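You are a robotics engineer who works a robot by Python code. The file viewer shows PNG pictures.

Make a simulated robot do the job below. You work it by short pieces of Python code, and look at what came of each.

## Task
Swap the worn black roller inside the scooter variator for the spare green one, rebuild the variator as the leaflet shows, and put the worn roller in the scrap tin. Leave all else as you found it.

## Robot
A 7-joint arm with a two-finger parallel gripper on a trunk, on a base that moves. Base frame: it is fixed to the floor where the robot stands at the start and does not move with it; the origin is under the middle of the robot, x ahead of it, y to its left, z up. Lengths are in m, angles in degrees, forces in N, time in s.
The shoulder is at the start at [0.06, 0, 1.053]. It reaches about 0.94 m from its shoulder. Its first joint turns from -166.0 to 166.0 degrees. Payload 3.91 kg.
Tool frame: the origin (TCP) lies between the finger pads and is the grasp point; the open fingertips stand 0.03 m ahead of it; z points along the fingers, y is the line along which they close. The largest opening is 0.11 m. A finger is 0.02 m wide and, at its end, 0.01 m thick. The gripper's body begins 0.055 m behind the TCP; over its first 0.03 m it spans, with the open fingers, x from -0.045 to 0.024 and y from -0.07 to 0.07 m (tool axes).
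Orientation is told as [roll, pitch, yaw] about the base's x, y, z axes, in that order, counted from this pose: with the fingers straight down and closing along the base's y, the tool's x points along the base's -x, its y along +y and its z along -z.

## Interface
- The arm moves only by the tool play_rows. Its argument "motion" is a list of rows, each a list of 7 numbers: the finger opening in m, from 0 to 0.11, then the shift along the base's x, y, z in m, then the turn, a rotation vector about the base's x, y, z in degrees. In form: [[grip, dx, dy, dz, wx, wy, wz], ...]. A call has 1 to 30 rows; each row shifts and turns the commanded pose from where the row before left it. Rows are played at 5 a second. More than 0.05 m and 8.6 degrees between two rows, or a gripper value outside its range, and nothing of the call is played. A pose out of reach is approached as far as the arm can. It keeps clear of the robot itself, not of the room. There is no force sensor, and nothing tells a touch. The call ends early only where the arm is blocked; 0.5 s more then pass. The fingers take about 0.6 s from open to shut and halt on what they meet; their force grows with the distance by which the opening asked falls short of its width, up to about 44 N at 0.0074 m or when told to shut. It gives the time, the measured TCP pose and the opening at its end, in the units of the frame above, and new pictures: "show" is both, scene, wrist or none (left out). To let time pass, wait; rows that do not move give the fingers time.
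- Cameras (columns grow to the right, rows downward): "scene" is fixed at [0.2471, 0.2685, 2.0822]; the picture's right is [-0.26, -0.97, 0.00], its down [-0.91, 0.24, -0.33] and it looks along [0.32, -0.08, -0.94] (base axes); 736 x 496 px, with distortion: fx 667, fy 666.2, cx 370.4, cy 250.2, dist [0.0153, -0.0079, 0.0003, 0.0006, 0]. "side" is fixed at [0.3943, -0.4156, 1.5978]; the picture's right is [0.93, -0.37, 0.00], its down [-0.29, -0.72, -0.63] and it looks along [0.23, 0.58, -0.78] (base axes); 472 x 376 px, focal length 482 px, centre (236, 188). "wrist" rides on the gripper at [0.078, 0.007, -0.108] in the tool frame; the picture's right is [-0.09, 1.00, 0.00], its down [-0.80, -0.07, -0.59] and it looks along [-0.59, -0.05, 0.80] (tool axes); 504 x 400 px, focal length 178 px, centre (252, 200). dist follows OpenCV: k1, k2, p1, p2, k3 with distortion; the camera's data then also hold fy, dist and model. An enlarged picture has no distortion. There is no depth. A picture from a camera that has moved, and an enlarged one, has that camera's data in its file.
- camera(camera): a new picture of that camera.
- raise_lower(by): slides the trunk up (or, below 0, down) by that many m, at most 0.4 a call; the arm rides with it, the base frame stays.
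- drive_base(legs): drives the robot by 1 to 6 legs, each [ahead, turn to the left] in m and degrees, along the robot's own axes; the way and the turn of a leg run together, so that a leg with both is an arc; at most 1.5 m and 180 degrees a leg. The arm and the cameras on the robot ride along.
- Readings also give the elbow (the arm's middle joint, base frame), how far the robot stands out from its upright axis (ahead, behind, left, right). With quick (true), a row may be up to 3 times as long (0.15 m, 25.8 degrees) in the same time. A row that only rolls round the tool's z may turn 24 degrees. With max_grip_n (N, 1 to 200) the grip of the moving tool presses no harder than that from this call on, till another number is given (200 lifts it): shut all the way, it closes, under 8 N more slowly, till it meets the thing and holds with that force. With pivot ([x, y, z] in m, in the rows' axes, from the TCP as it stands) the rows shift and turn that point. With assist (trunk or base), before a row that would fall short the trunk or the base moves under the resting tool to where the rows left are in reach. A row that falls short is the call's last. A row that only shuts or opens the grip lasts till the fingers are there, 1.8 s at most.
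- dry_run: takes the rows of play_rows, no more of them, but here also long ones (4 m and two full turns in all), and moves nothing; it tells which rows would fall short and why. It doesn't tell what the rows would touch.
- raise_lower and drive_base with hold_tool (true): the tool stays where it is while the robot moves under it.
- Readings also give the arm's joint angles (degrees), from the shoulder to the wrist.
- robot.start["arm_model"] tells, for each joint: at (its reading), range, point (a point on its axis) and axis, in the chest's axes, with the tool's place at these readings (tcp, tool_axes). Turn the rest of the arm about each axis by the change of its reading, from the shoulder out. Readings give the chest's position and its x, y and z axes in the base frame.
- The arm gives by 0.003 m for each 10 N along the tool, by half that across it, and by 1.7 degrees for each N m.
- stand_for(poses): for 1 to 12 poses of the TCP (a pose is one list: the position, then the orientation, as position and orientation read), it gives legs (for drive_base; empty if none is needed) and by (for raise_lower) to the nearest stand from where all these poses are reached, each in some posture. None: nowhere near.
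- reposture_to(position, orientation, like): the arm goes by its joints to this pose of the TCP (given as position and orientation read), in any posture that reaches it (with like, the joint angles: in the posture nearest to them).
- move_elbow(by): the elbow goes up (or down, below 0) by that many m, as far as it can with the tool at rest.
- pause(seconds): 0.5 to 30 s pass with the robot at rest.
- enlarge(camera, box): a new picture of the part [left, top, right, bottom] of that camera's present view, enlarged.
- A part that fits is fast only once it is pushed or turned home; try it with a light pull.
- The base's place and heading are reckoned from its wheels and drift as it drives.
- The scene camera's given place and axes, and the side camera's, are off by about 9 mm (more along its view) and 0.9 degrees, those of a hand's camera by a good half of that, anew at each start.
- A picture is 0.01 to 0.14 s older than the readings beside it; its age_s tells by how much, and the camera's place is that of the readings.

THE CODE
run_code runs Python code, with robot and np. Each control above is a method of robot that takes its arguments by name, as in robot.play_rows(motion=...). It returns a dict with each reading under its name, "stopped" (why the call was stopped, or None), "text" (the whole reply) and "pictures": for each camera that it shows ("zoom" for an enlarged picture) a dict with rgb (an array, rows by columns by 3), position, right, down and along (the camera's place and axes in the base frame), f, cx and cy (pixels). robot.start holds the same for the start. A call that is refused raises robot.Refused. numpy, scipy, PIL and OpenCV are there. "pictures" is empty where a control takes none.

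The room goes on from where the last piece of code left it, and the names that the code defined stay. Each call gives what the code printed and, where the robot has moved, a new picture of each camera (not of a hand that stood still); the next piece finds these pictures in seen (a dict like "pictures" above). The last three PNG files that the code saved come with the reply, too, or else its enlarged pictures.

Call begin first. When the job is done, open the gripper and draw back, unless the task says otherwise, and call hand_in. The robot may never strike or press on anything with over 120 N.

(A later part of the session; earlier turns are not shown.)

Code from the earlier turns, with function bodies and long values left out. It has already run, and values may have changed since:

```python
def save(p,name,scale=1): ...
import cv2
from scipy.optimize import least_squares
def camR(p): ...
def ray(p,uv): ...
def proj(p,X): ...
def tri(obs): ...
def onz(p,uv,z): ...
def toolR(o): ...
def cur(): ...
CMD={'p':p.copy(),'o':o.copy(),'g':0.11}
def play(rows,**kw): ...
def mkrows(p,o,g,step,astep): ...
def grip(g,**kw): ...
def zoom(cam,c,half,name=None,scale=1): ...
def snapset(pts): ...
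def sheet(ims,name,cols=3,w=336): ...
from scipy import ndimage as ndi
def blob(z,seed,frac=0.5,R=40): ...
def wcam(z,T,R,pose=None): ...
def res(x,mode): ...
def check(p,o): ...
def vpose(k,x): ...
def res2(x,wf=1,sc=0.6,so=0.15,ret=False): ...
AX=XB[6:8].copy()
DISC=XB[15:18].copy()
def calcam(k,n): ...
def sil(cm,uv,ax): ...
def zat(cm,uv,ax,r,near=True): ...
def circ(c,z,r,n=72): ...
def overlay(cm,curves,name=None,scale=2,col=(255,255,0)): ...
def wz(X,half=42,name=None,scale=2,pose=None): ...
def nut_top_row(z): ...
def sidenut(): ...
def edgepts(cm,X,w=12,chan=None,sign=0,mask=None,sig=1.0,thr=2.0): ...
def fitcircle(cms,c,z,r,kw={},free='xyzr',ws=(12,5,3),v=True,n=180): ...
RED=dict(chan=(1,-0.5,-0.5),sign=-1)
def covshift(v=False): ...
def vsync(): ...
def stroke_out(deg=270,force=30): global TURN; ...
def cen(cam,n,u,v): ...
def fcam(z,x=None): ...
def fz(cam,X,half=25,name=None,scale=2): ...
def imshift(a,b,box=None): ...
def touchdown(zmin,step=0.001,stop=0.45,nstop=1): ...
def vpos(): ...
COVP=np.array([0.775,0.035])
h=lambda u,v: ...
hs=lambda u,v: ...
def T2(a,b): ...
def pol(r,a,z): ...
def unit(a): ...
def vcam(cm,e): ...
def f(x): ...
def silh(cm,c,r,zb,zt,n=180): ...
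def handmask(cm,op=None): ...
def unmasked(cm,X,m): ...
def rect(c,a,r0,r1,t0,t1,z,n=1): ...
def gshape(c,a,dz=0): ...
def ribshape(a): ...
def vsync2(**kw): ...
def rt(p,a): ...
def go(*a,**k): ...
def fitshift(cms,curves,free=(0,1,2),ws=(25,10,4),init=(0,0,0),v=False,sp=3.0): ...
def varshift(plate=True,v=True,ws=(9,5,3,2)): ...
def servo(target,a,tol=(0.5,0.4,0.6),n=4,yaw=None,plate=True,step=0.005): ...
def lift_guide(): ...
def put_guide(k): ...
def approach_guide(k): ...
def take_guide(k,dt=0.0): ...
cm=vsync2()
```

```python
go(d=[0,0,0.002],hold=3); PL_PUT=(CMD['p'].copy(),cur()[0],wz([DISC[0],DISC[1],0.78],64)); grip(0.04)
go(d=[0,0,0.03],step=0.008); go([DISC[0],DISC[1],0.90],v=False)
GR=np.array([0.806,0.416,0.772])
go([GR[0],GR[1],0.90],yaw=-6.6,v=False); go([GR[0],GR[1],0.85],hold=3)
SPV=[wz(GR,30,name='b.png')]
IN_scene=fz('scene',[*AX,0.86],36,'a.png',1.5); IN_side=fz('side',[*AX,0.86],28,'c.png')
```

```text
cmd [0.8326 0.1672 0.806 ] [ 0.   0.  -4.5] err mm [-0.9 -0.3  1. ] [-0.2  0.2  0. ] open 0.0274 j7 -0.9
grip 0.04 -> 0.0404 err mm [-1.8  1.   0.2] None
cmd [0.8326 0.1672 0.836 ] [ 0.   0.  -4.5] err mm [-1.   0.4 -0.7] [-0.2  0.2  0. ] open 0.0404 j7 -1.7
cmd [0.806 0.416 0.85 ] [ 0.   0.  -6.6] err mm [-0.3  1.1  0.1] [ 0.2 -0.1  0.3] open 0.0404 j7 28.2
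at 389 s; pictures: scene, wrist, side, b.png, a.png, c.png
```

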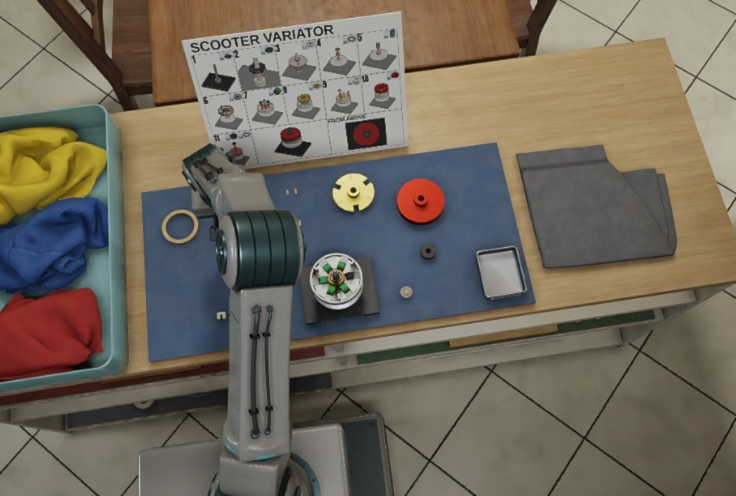

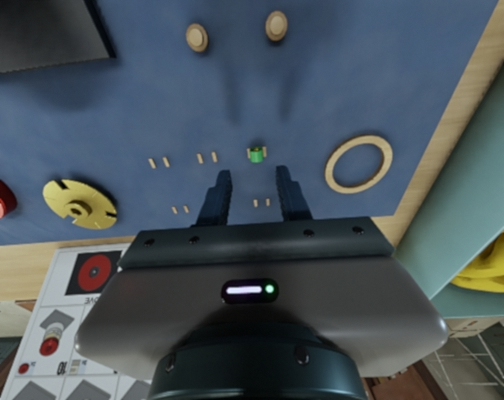

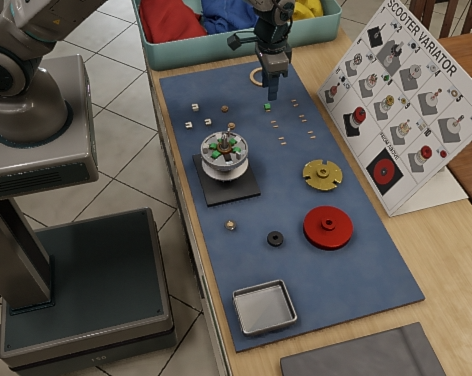

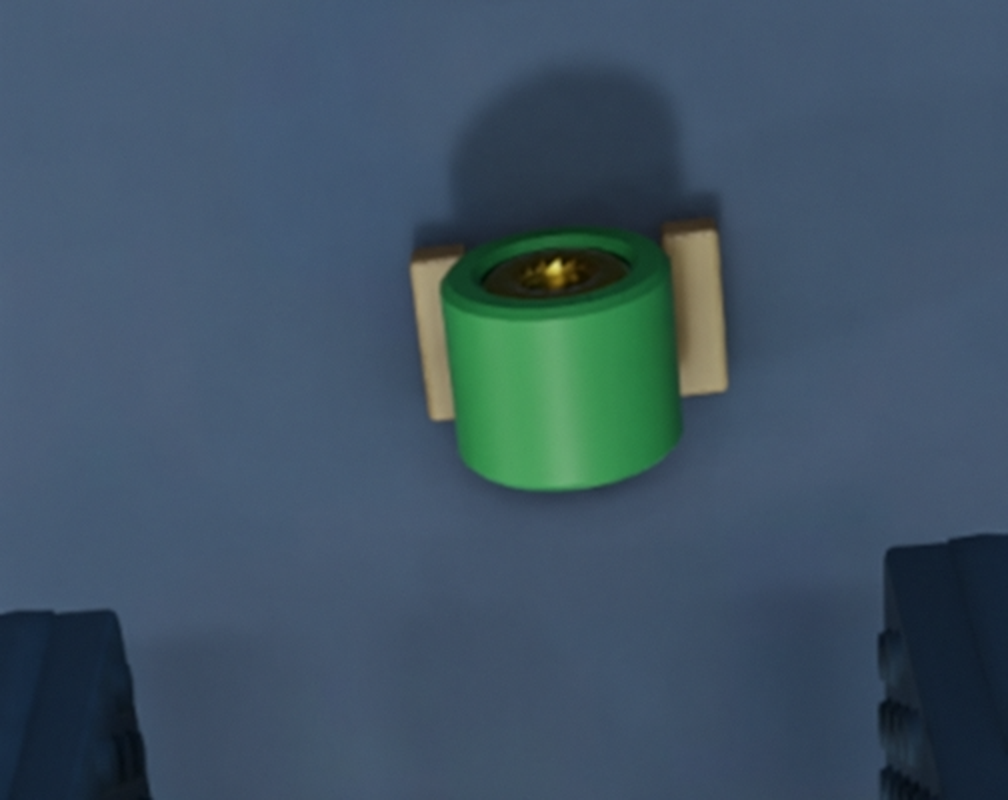

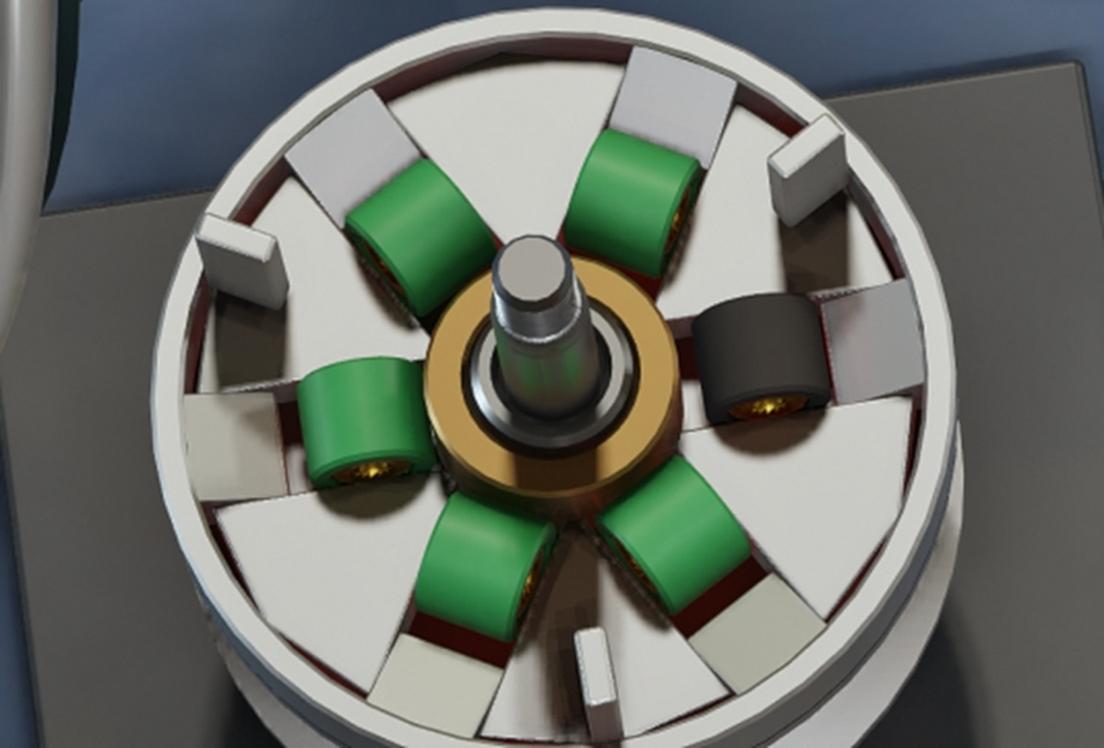

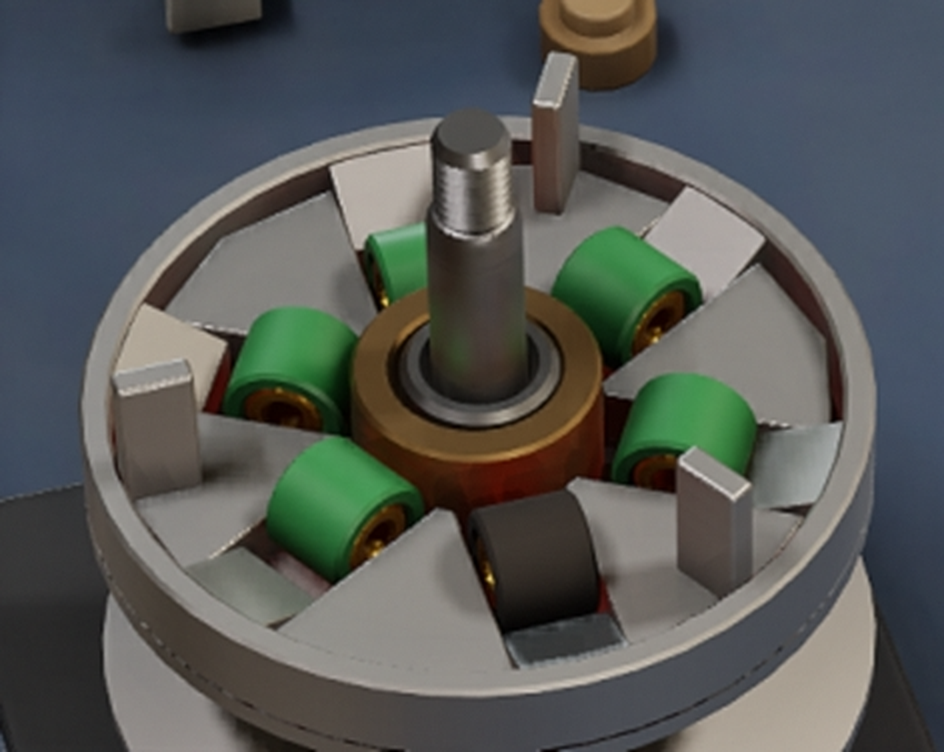

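```python
go([GR[0],GR[1],0.85],yaw=83.4,hold=3); SPV.append(wz(GR,30))
go([GR[0],GR[1],0.958],v=False); PA=-94.5
go(pol(0.026,PA,0.958),yaw=85.5,g=0.06,v=False); go(pol(0.026,PA,0.94),hold=3)
cm=vsync2(plate=False); KV=[(cm,wz(pol(0.026,PA,0.858),36,name='a.png'))]
go(pol(0.026-0.075,PA,0.945),hold=3)
cm=vsync2(plate=False); KV.append((cm,wz(pol(0.026,PA,0.858),42,name='b.png')))
go(pol(0.026,PA,0.94)+0.02*unit(-4.5),yaw=-4.5,hold=3)
cm=vsync2(plate=False); KV.append((cm,wz(pol(0.026,PA,0.858),36,name='c.png')))
```

```text
cmd [0.806 0.416 0.85 ] [ 0.   0.  83.4] err mm [-1.1  1.2  0.4] [ 0.2 -0.3  0.3] open 0.0404 j7 -49.0
cmd [0.6267 0.2203 0.94  ] [ 0.   0.  85.5] err mm [-1.4  3.  -1.4] [0.2 0.3 0. ] open 0.0603 j7 -77.4
fit shift mm [ 0.74 -2.08  0.58] inl 145 / 160
cmd [0.6326 0.2951 0.945 ] [ 0.   0.  85.5] err mm [-0.2 -1.4 -0.6] [0.2 0.3 0. ] open 0.0603 j7 -69.1
fit shift mm [0.22 3.29 0.57] inl 186 / 193
cmd [0.6467 0.2188 0.94  ] [ 0.   0.  -4.5] err mm [ 0.  -0.2  0.7] [0.  0.3 0.2] open 0.0603 j7 -2.4
fit shift mm [-0.69 -0.1  -1.45] inl 134 / 163
at 401 s; pictures: scene, wrist, side, a.png, b.png, c.png
```

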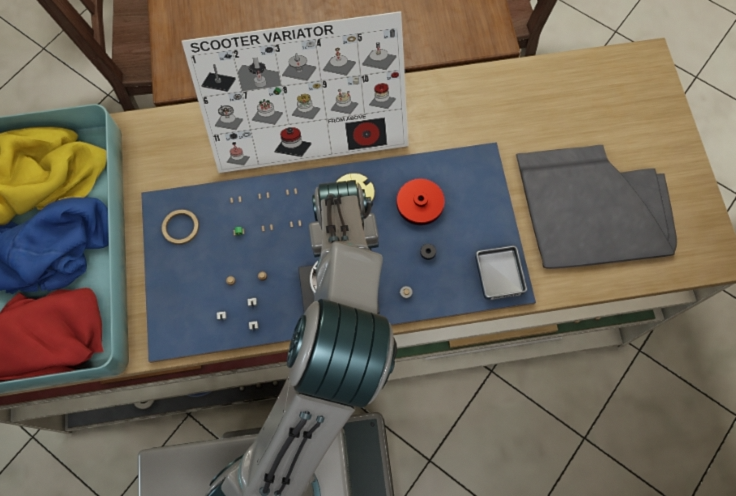

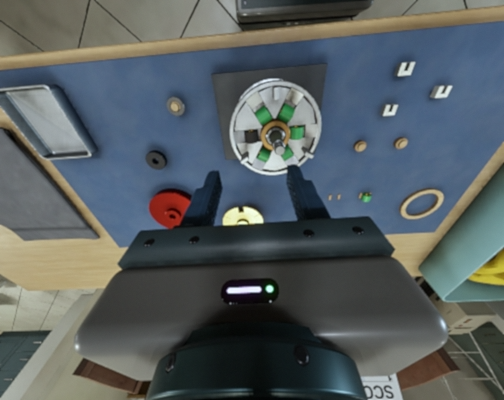

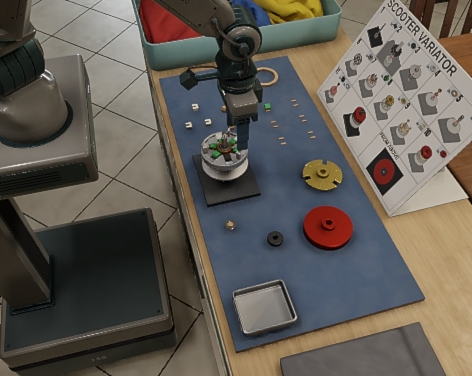

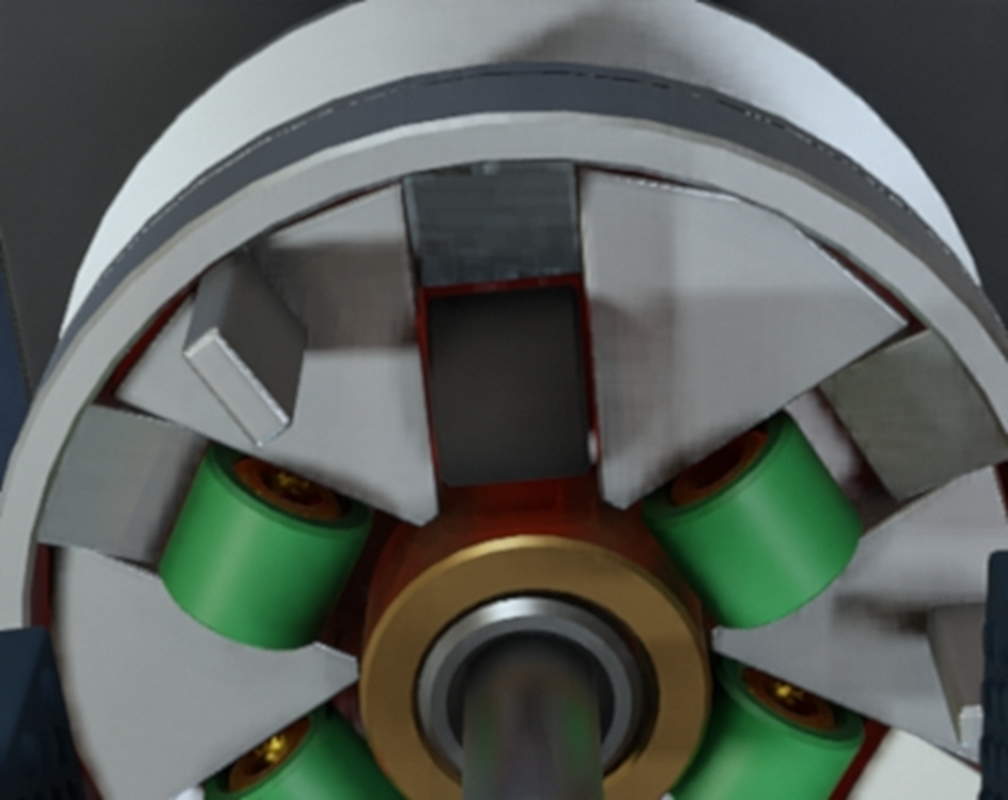

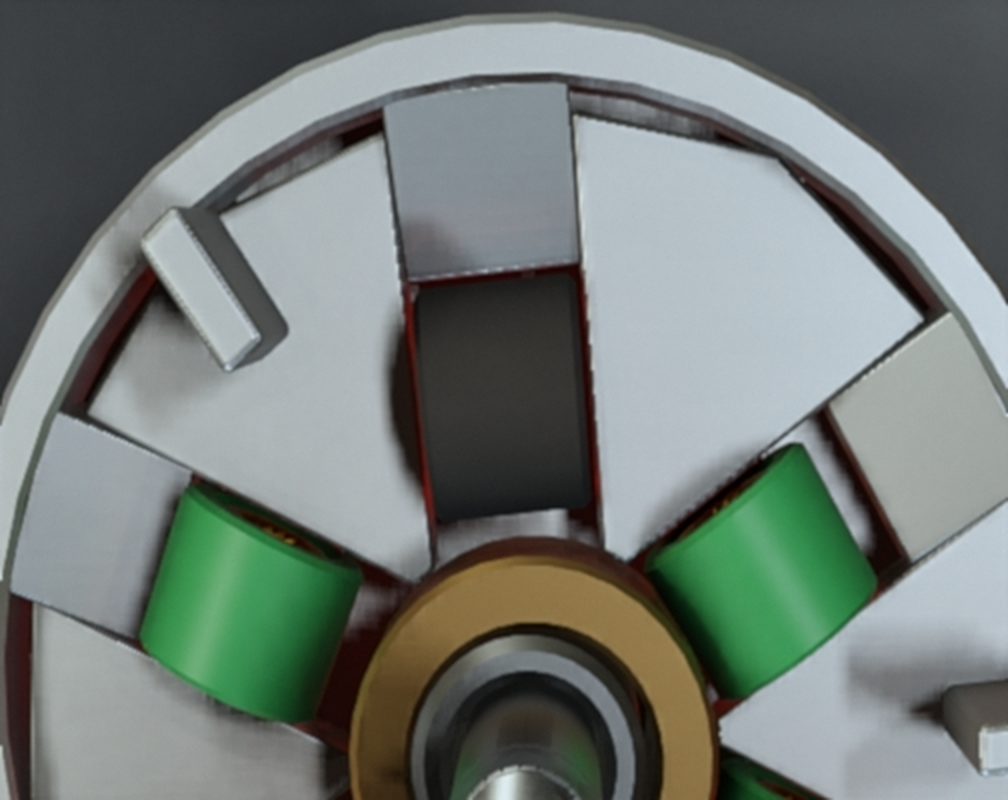

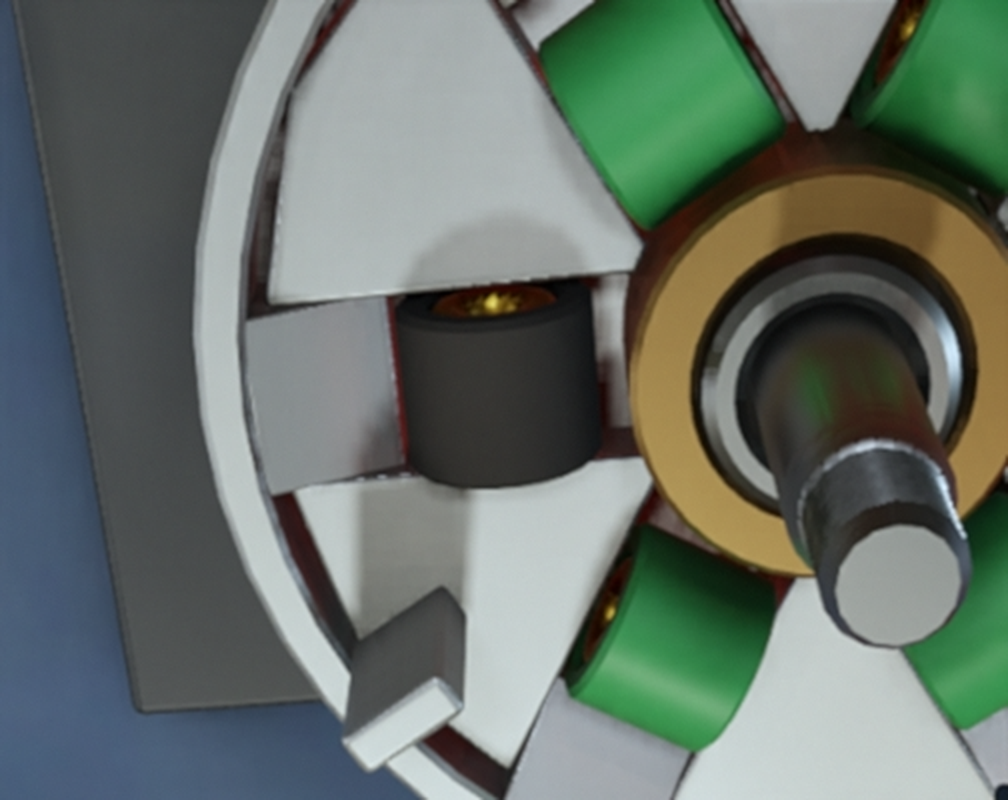

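```python
K=[k[1] for k in KV]
for n,o in {'Rwall out':{1:(575,116),2:(269,303)},'Rwall far':{0:(908,324),1:(923,320)},'Rwall in':{0:(604,500),1:(606,556)},'Lwall out':{0:(403,183),1:(383,132),2:(296,489)},
 'rib top out':{0:(216,329),1:(173,208),2:(343,741)},'rib top in':{0:(291,421),1:(261,337),2:(438,678)},'rib top in2':{0:(260,447),1:(229,371),2:(463,706)},'rib bot in':{0:(305,335),1:(288,328),2:(443,587)},
 'ramp in L':{0:(421,288),1:(408,282),2:(407,461)},'ramp in R':{0:(579,275),1:(578,264),2:(388,297)},'ramp out R':{1:(567,85),2:(247,321)}}.items():
    X,e=tri([(K[i],np.array(c)/2) for i,c in o.items()]); print(n,rt(X,PA),np.round(np.array(e)*1000,2))
def cyl(c,a,R=0.008,L=0.012,n=48):
    "two end circles of a roller at c with its axis along heading a"
    t=np.linspace(0,2*np.pi,n+1)[:,None]; u=unit(a-90); w=np.array([0,0,1.])
    return [np.array(c)+s*L/2*unit(a)+R*(np.cos(t)*u+np.sin(t)*w) for s in (-1,1)]
def cylsil(cm,c,a,R,L):
    P=np.concatenate(cyl(c,a,R,L,64)); p=proj(cm,P).astype(np.float32); return cv2.convexHull(p)[:,0,:]
def fitcyl(cms,masks,c,a,R=0.008,L=0.012,free=(0,1,2,3,4,5),use=None):
    cs=[]
    for m in masks:
        k,_=cv2.findContours(m.astype(np.uint8),cv2.RETR_EXTERNAL,cv2.CHAIN_APPROX_NONE); k=max(k,key=len)[:,0,:]+0.5
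        k=k+0.5*(k-k.mean(0))/np.linalg.norm(k-k.mean(0),axis=1)[:,None]; cs.append(k[::3])
    P=np.array([*(np.array(c)*1000),a,R*1000,L*1000]); fr=list(free)
    def f(x):
        Q=P.copy(); Q[fr]=x; out=[]
        for cm,k in zip(cms,cs):
            H=cylsil(cm,Q[:3]/1000,Q[3],Q[4]/1000,Q[5]/1000).astype(float); E=np.roll(H,-1,0)-H; N=np.stack([E[:,1],-E[:,0]],1); N/=np.linalg.norm(N,axis=1)[:,None]+1e-12
            if np.mean(np.sum((H-H.mean(0))*N,1))<0: N=-N
            out.append(np.max(np.einsum('kij,ij->ki',k[:,None,:]-H[None],N),1))
        return np.concatenate(out)
    s=least_squares(f,P[fr],loss='cauchy',f_scale=1.5,diff_step=None,x_scale=1.0,jac=lambda x:np.stack([(f(x+0.05*e)-f(x-0.05*e))/0.1 for e in np.eye(len(x))],1)); P[fr]=s.x
    print('cyl',np.round(P,2),'inl',int((abs(s.fun)<1.5).sum()),'/',len(s.fun)); return P
def pick(mask,seed):
    lab,_=ndi.label(ndi.binary_opening(mask,iterations=2)); return ndi.binary_fill_holes(lab==lab[int(seed[1]),int(seed[0])])
def greenmask(cm,seed):
    a=cv2.GaussianBlur(cm['rgb'].astype(np.float32),(0,0),0.8); return pick(a[...,1]>1.18*np.maximum(a[...,0],a[...,2]),seed)
GRF=fitcyl(SPV,[greenmask(c,proj(c,GR+[0,0,0.006])) for c in SPV],GR+[0.002,0.003,0],-6.6)
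overlay(SPV[1],cyl(GRF[:3]/1000,GRF[3],GRF[4]/1000,GRF[5]/1000),'a.png',col=(255,0,0))
for ang,seeds in [(PA+60,[(125,285),(125,305),(335,330)]),(PA-60,[(385,275),(380,300),(330,55)])]:
    Q=fitcyl(K[:2],[greenmask(c,s) for c,s in zip(K[:2],seeds)],pol(0.025,ang,0.855),ang+90,GRF[4]/1000,GRF[5]/1000,free=(0,1,2,3)); print(rt(Q[:3]/1000,ang))
BK=pol(0.0268,PA,0.855)
sheet([overlay(c,cyl(BK,PA+90,GRF[4]/1000,GRF[5]/1000),col=(255,255,0)) for c in K],'b.png',cols=2,w=750)
```

```text
Rwall out [ 43.48  -7.22 853.17] [0.05 0.05]
Rwall far [ 28.36 -33.62 854.67] [0.08 0.08]
Rwall in [ 14.35  -7.35 853.58] [0.02 0.02]
Lwall out [ 43.53   7.28 854.15] [0.19 0.25 0.21]
rib top out [ 40.09  21.14 873.84] [0.13 0.24 0.17]
rib top in [ 32.18  16.48 873.68] [0.04 0.11 0.07]
rib top in2 [ 30.39  19.1  873.71] [0.14 0.13 0.17]
rib bot in [ 32.14  16.5  855.04] [0.18 0.16 0.16]
ramp in L [ 34.19   6.72 852.  ] [0.14 0.24 0.17]
ramp in R [ 34.21  -6.65 852.52] [0.08 0.11 0.08]
ramp out R [ 45.16  -6.74 855.81] [0.03 0.03]
cyl [805.48 420.05 769.8   -5.5    7.87  13.04] inl 190 / 267
cyl [650.69 231.04 853.84  54.57   7.87  13.04] inl 100 / 217
[ 26.7   -0.12 853.84]
cyl [607.83 235.85 853.99 -63.42   7.87  13.04] inl 111 / 198
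[ 23.37   0.4  853.99]
at 401 s; pictures: a.png, b.png
```

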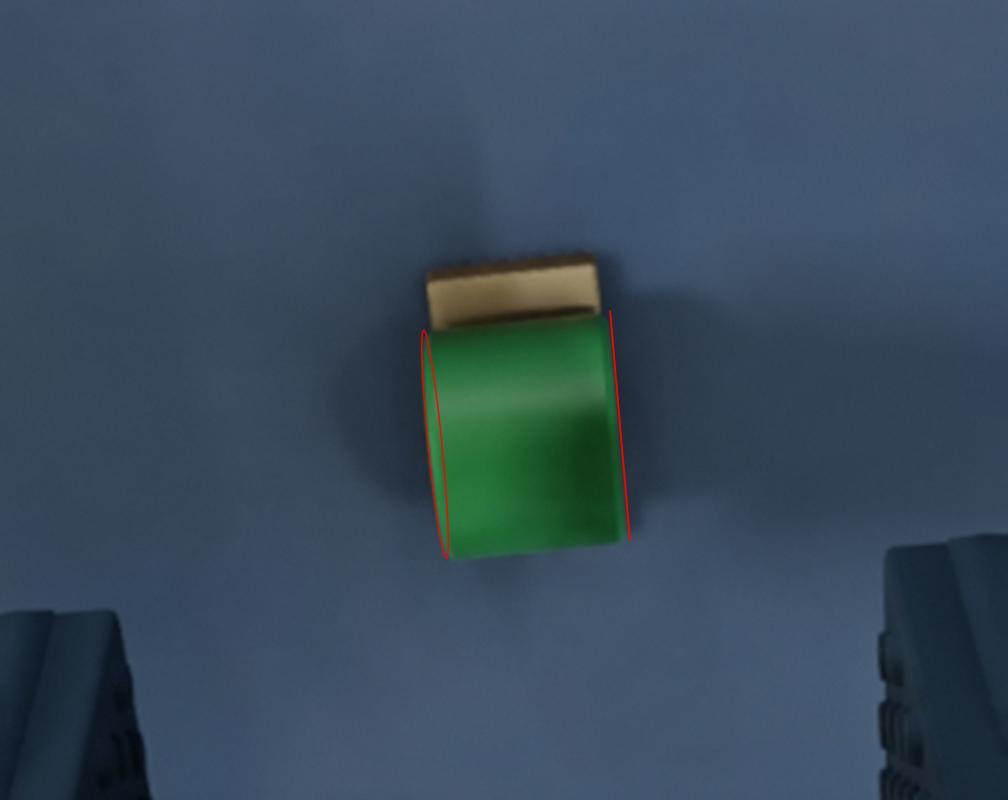

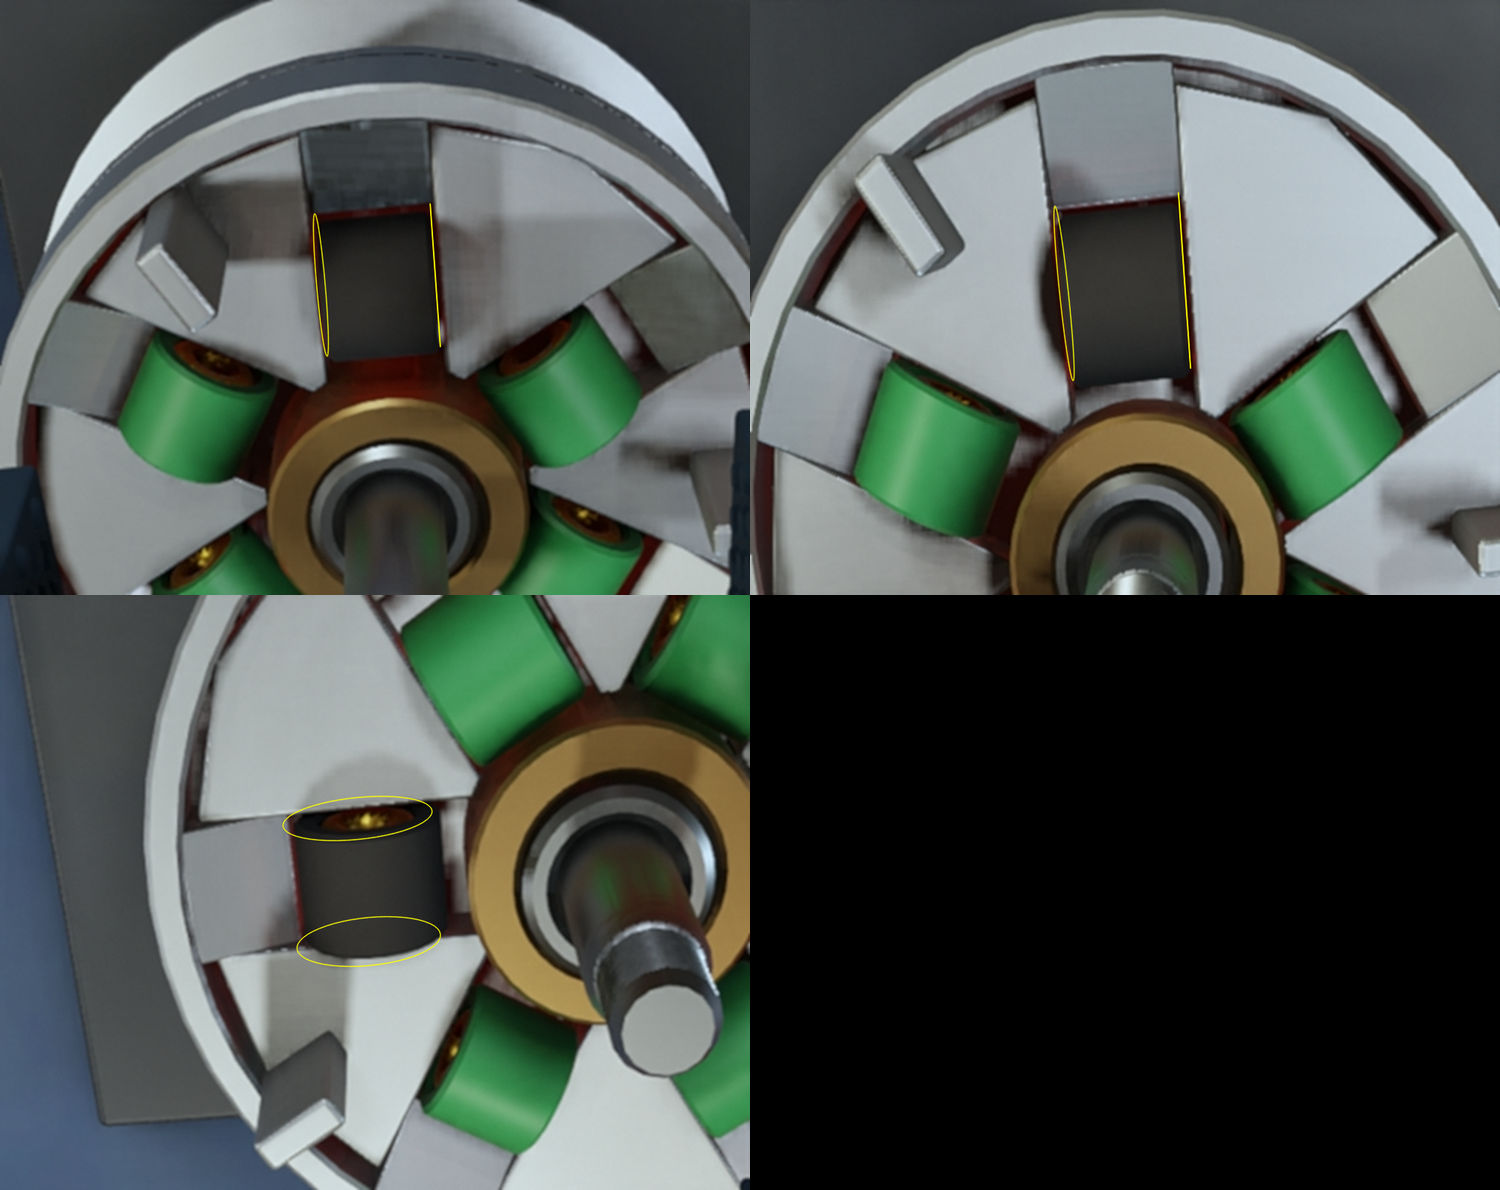

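```python
go(d=[0,0,0.02],v=False); FP=np.array([0.726,0.084])
go([*FP,0.96],yaw=57+180-360,g=0.0,v=False)
go([*FP,0.90],o=[0,30,57-180],hold=3)
tip=CMD['p']+toolR(CMD['o'])@np.array([0,0,0.02])
FS=fz('side',tip,20)
Rt=toolR(CMD['o']); c0=CMD['p']
print('view dir in tool',Rt.T@(tip-FS['position'])/np.linalg.norm(tip-FS['position']))
grid=[np.array([c0+Rt@[0,y,z] for z in (0.0,0.0309)]) for y in (-0.012,-0.01,0,0.01,0.012)]+[np.array([c0+Rt@[0,y,z] for y in (-0.015,0.015)]) for z in (0.0109,0.0209,0.0309)]
overlay(FS,grid,'a.png'); save(FS,'b.png',2)
```

```text
cmd [0.726 0.084 0.9  ] [   0.   30. -123.] err mm [-1.6  0.5 -2.4] [0.1 0.1 0.2] open 0.0001 j7 69.5
view dir in tool [ 0.1772 -0.0056  0.9842]
at 407 s; pictures: scene, wrist, side, a.png, b.png
```

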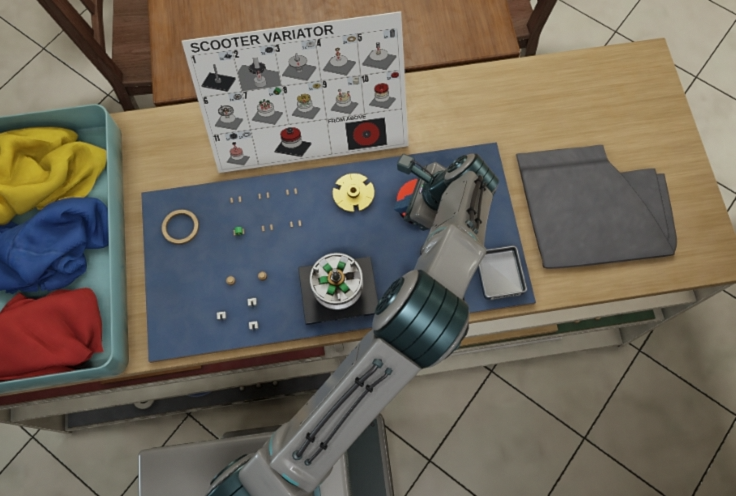

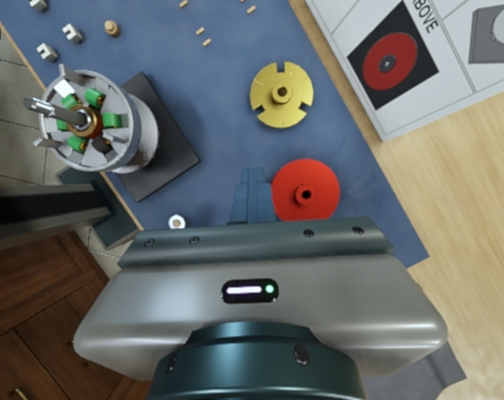

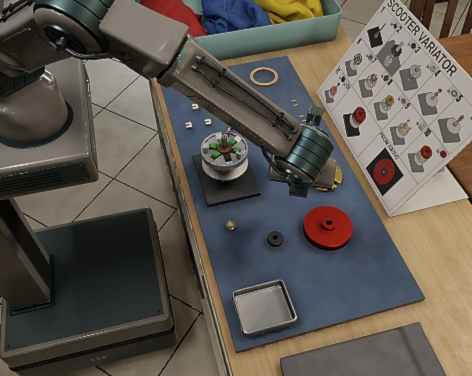

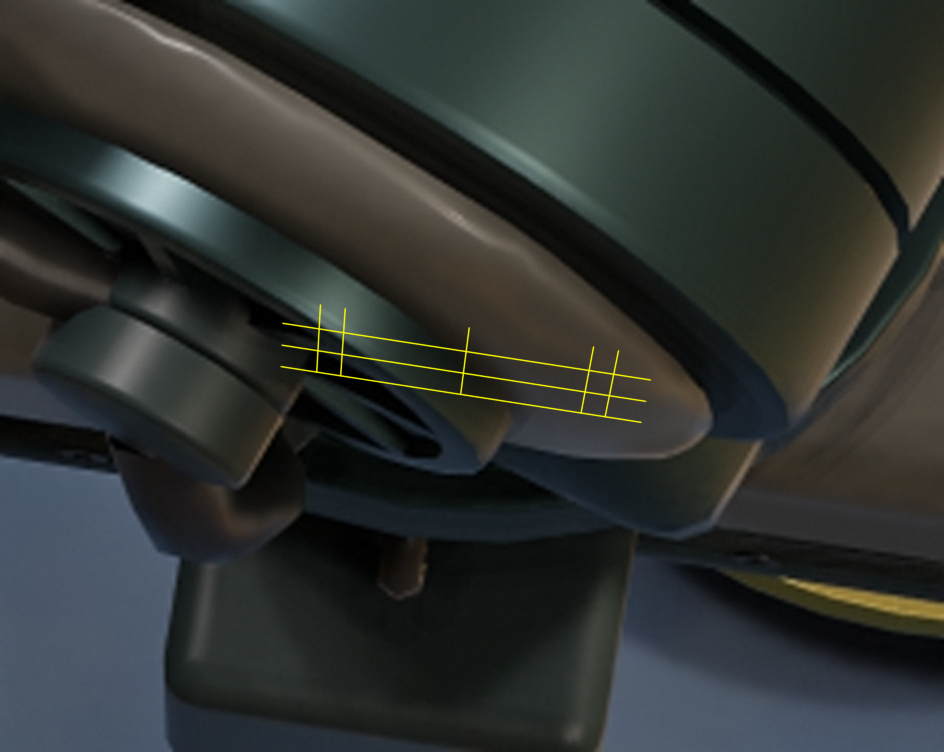

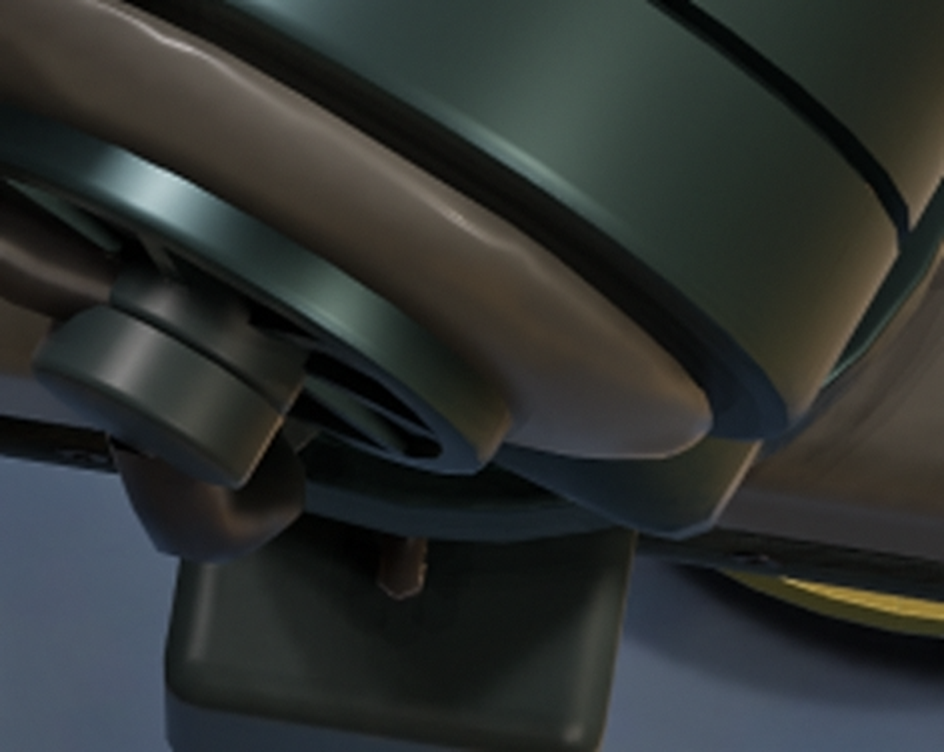

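```python
print(check([*FP,0.90],[0,-25,-123]))
go([*FP,0.90],o=[0,-25,57-180],hold=3)
tip=CMD['p']+toolR(CMD['o'])@np.array([0,0,0.02])
FS=fz('side',tip,20)
Rt=toolR(CMD['o']); c0=CMD['p']
print('view dir in tool',Rt.T@(tip-FS['position'])/np.linalg.norm(tip-FS['position']))
grid=[np.array([c0+Rt@[0,y,z] for z in (0.0,0.0309)]) for y in (-0.012,-0.01,0,0.01,0.012)]+[np.array([c0+Rt@[0,y,z] for y in (-0.015,0.015)]) for z in (0.0109,0.0209,0.0309)]
overlay(FS,grid,'a.png'); save(FS,'b.png',2)
```

```text
every row is in reach
cmd [0.726 0.084 0.9  ] [   0.  -25. -123.] err mm [-0.8  0.6 -1.6] [ 0.   0.3 -0.1] open 0.0001 j7 109.7
view dir in tool [ 0.9011 -0.0056  0.4336]
at 409 s; pictures: scene, wrist, side, a.png, b.png
```

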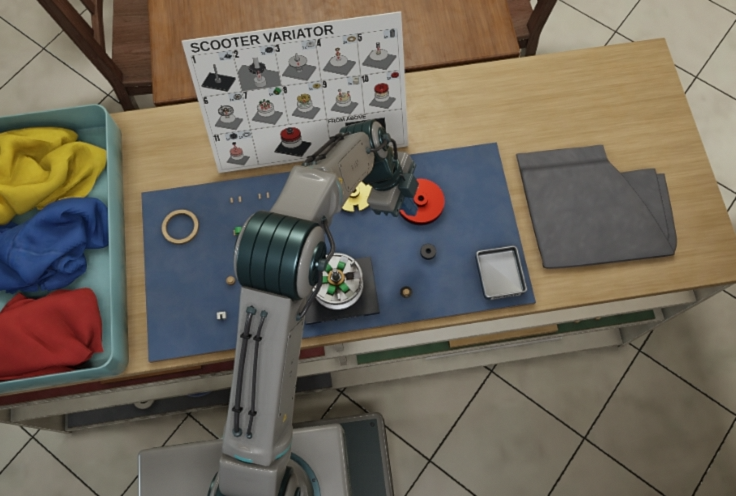

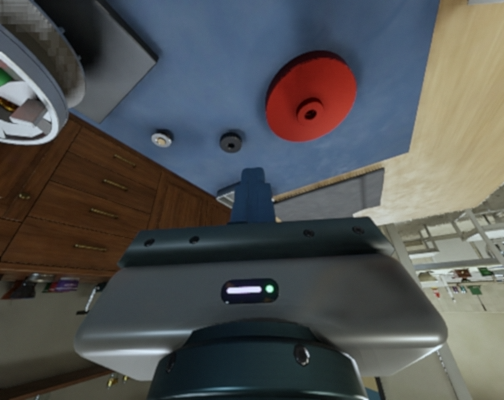

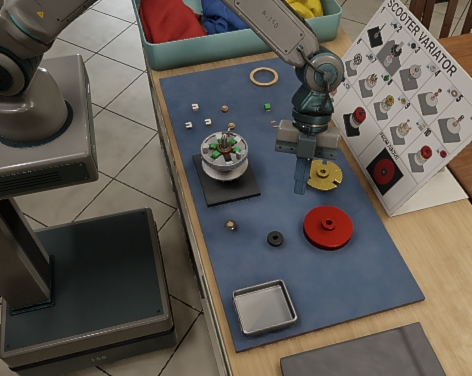

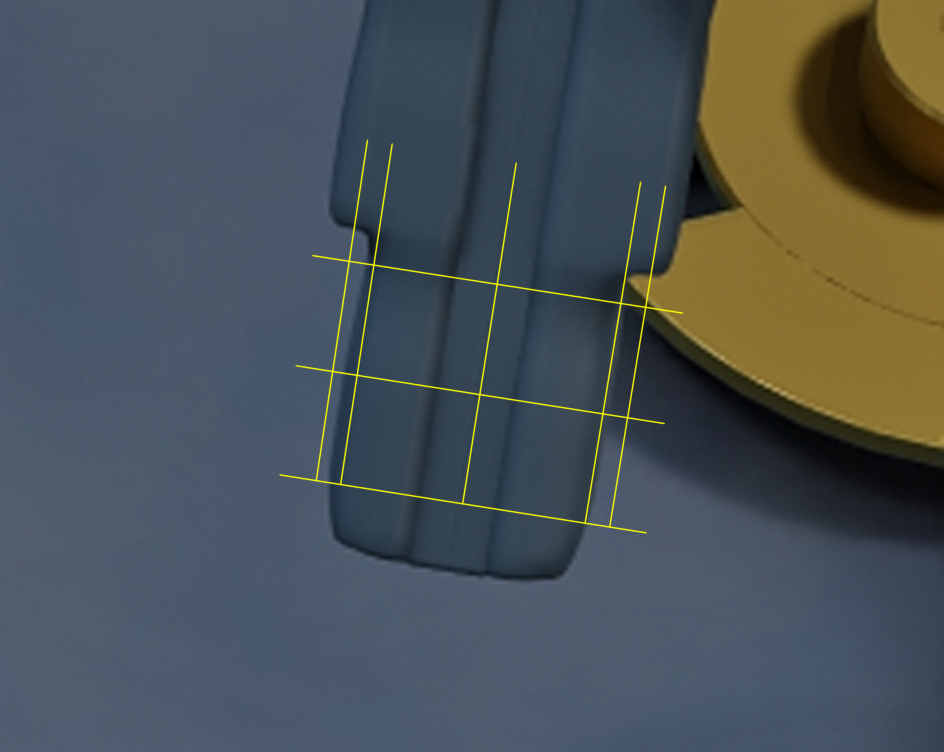

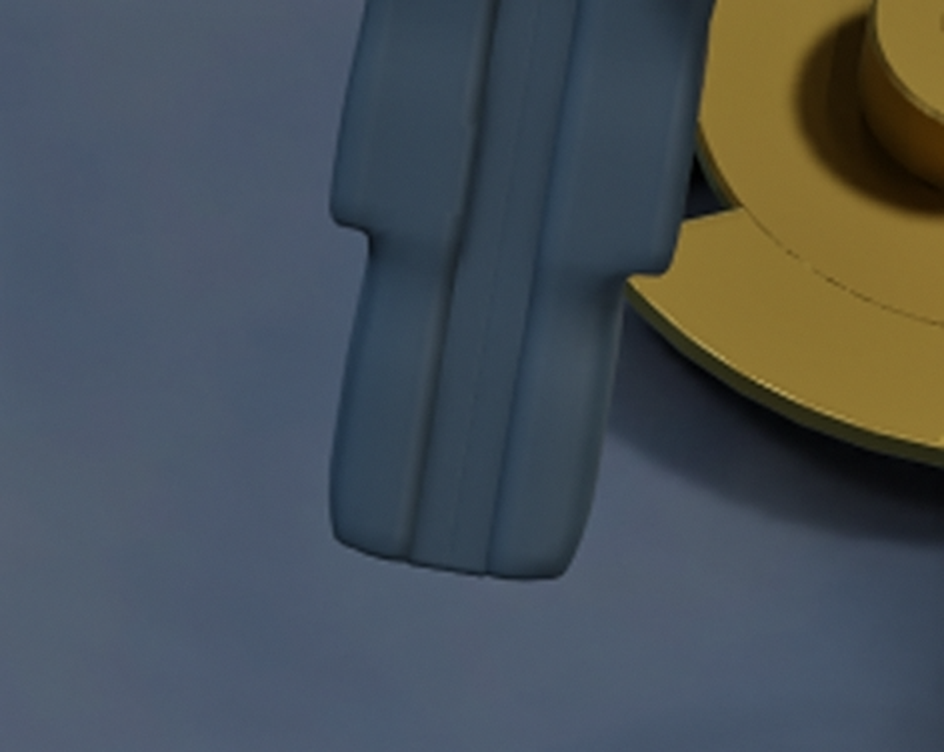

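```python
go([*FP,0.90],o=[0,0,-135],v=False); go([*FP,0.83],hold=3)
def covpos(c0,ws=(25,10,4,2)):
    cm=wz([c0[0],c0[1],0.775],84); m=handmask(cm); X=circ(c0,0.7789,0.0494,240)
    X=silh(cm,c0,0.0494,0.7637,0.7785,240); face=X[:,2]<0.77
    d=fitshift(cm,[(X,dict(**RED,mask=unmasked(cm,X,m)))],ws=ws,v=True,sp=5)
    cm['position']=cm['position']-d
    return np.array([c0[0],c0[1],0])+d,cm,X
C1,cm,X=covpos(COVP); print(C1); overlay(cm,[X],'a.png');
```

```text
cmd [0.726 0.084 0.83 ] [   0.    0. -135.] err mm [-0.2  1.2 -2. ] [0.  0.1 0.2] open 0.0001 j7 99.7
fit shift mm [ 0.47 -6.68 -2.26] inl 110 / 126
Traceback (most recent call last):
  File "code62", line 9, in <module>
    C1,cm,X=covpos(COVP); print(C1); overlay(cm,[X],'a.png');
            ~~~~~~^^^^^^
  File "code62", line 6, in covpos
    d=fitshift(cm,[(X,dict(**RED,mask=unmasked(cm,X,m)))],ws=ws,v=True,sp=5)
  File "code47", line 26, in fitshift
    assert np.linalg.norm(d-d0)<0.006,('fit ran off',d)
           ^^^^^^^^^^^^^^^^^^^^^^^^^^
AssertionError: ('fit ran off', array([ 0.0005, -0.0067, -0.0023]))
at 412 s; pictures: scene, wrist, side, 604_zoom.png
```

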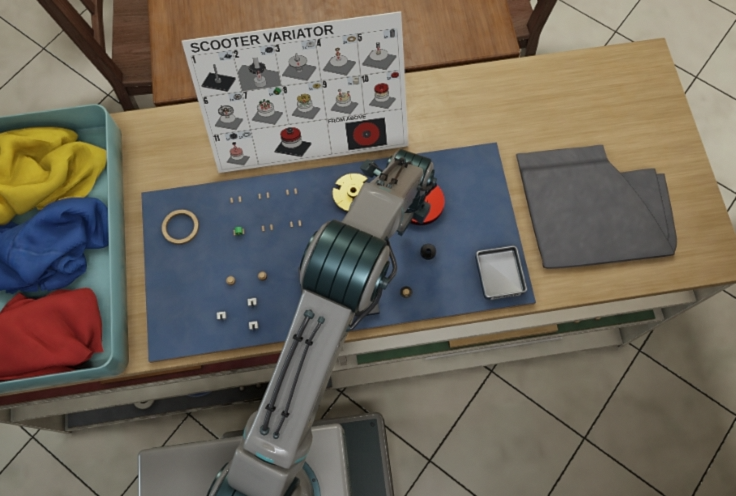

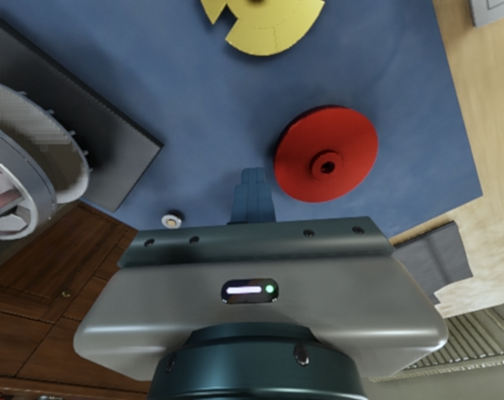

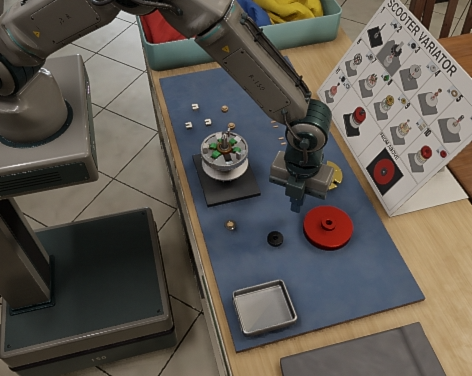

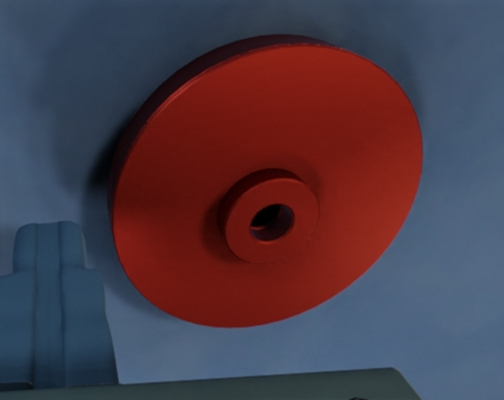

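```python
def chroma(cm):
    a=cv2.GaussianBlur(cm['rgb'].astype(np.float32),(0,0),0.5)+6; c=dict(cm); r=a[...,0]/a.sum(2); c['rgb']=np.repeat((np.clip(r,0.2,0.42)*900)[...,None],3,2); return c
def covpos(c0,ws=(20,10,4,2)):
    cm=wz([c0[0],c0[1],0.775],84); m=handmask(cm)
    X=silh(cm,c0,0.0494,0.7637,0.7785,240)
    d=fitshift(chroma(cm),[(X,dict(chan=(1,0,0),sign=-1,mask=unmasked(cm,X,m)))],ws=ws,v=True,sp=5)
    cm['position']=cm['position']-d
    return np.array([c0[0],c0[1],0])+d,cm,X
C1,cm,X=covpos(COVP); print(C1); overlay(cm,[X,circ(COVP,0.7891,0.0068)],'a.png');
```

```text
fit shift mm [0.54 0.05 5.  ] inl 205 / 211
[0.7755 0.0351 0.005 ]
at 412 s; pictures: a.png
```

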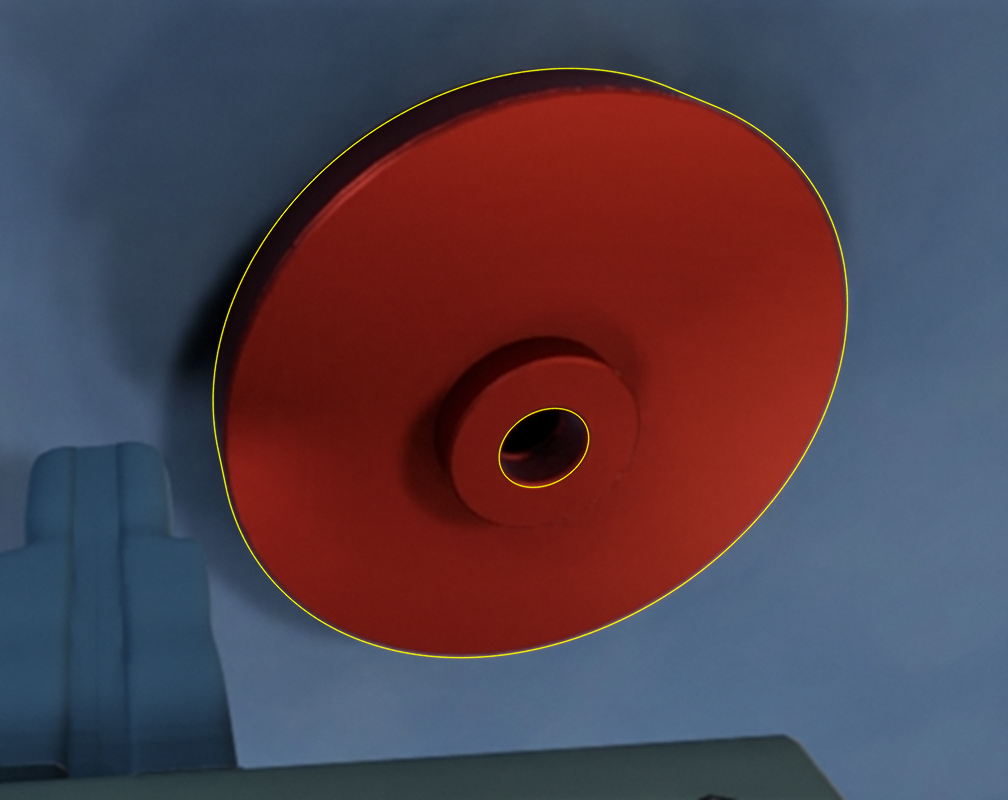

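```python
FP=C1[:2]+0.0694*unit(135)[:2]
go([*FP,0.81],v=False); go([*FP,0.7985],step=0.004,hold=3)
S_before=fz('side',[*COVP,0.78],40)
for g in [0.008,0.012,0.016,0.020,0.024]:
    r=grip(g); s=fz('side',[*COVP,0.78],40); sh,q=imshift(S_before['rgb'],s['rgb'],box=(200,130,400,330))
    per=proj(s,np.array([*COVP,0.78])+0.001*unit(-45))-proj(s,np.array([*COVP,0.78])); print('  cover moved mm',round(sh@per/(per@per),2))
PUSH=wz(CMD['p']+0.02*unit(-45)-[0,0,0.024],30,name='a.png'); PUSHW=wz([*COVP,0.775],84,name='b.png')
```

```text
cmd [0.7265 0.0841 0.7985] [   0.    0. -135.] err mm [-0.5  0.3 -3.2] [0.1 0.1 0.2] open 0.0001 j7 99.4
grip 0.008 -> 0.0081 err mm [-0.4  0.3 -3.3] None
  cover moved mm 0.0
grip 0.012 -> 0.0121 err mm [-1.4  1.1 -3.2] None
  cover moved mm -0.0
grip 0.016 -> 0.016 err mm [-1.3  1.1 -3.2] None
  cover moved mm 0.02
grip 0.02 -> 0.0201 err mm [-1.   0.2 -2.4] None
  cover moved mm 0.51
grip 0.024 -> 0.0238 err mm [-0.9 -0.  -2.5] None
  cover moved mm 3.66
at 417 s; pictures: scene, wrist, side, a.png, b.png
```

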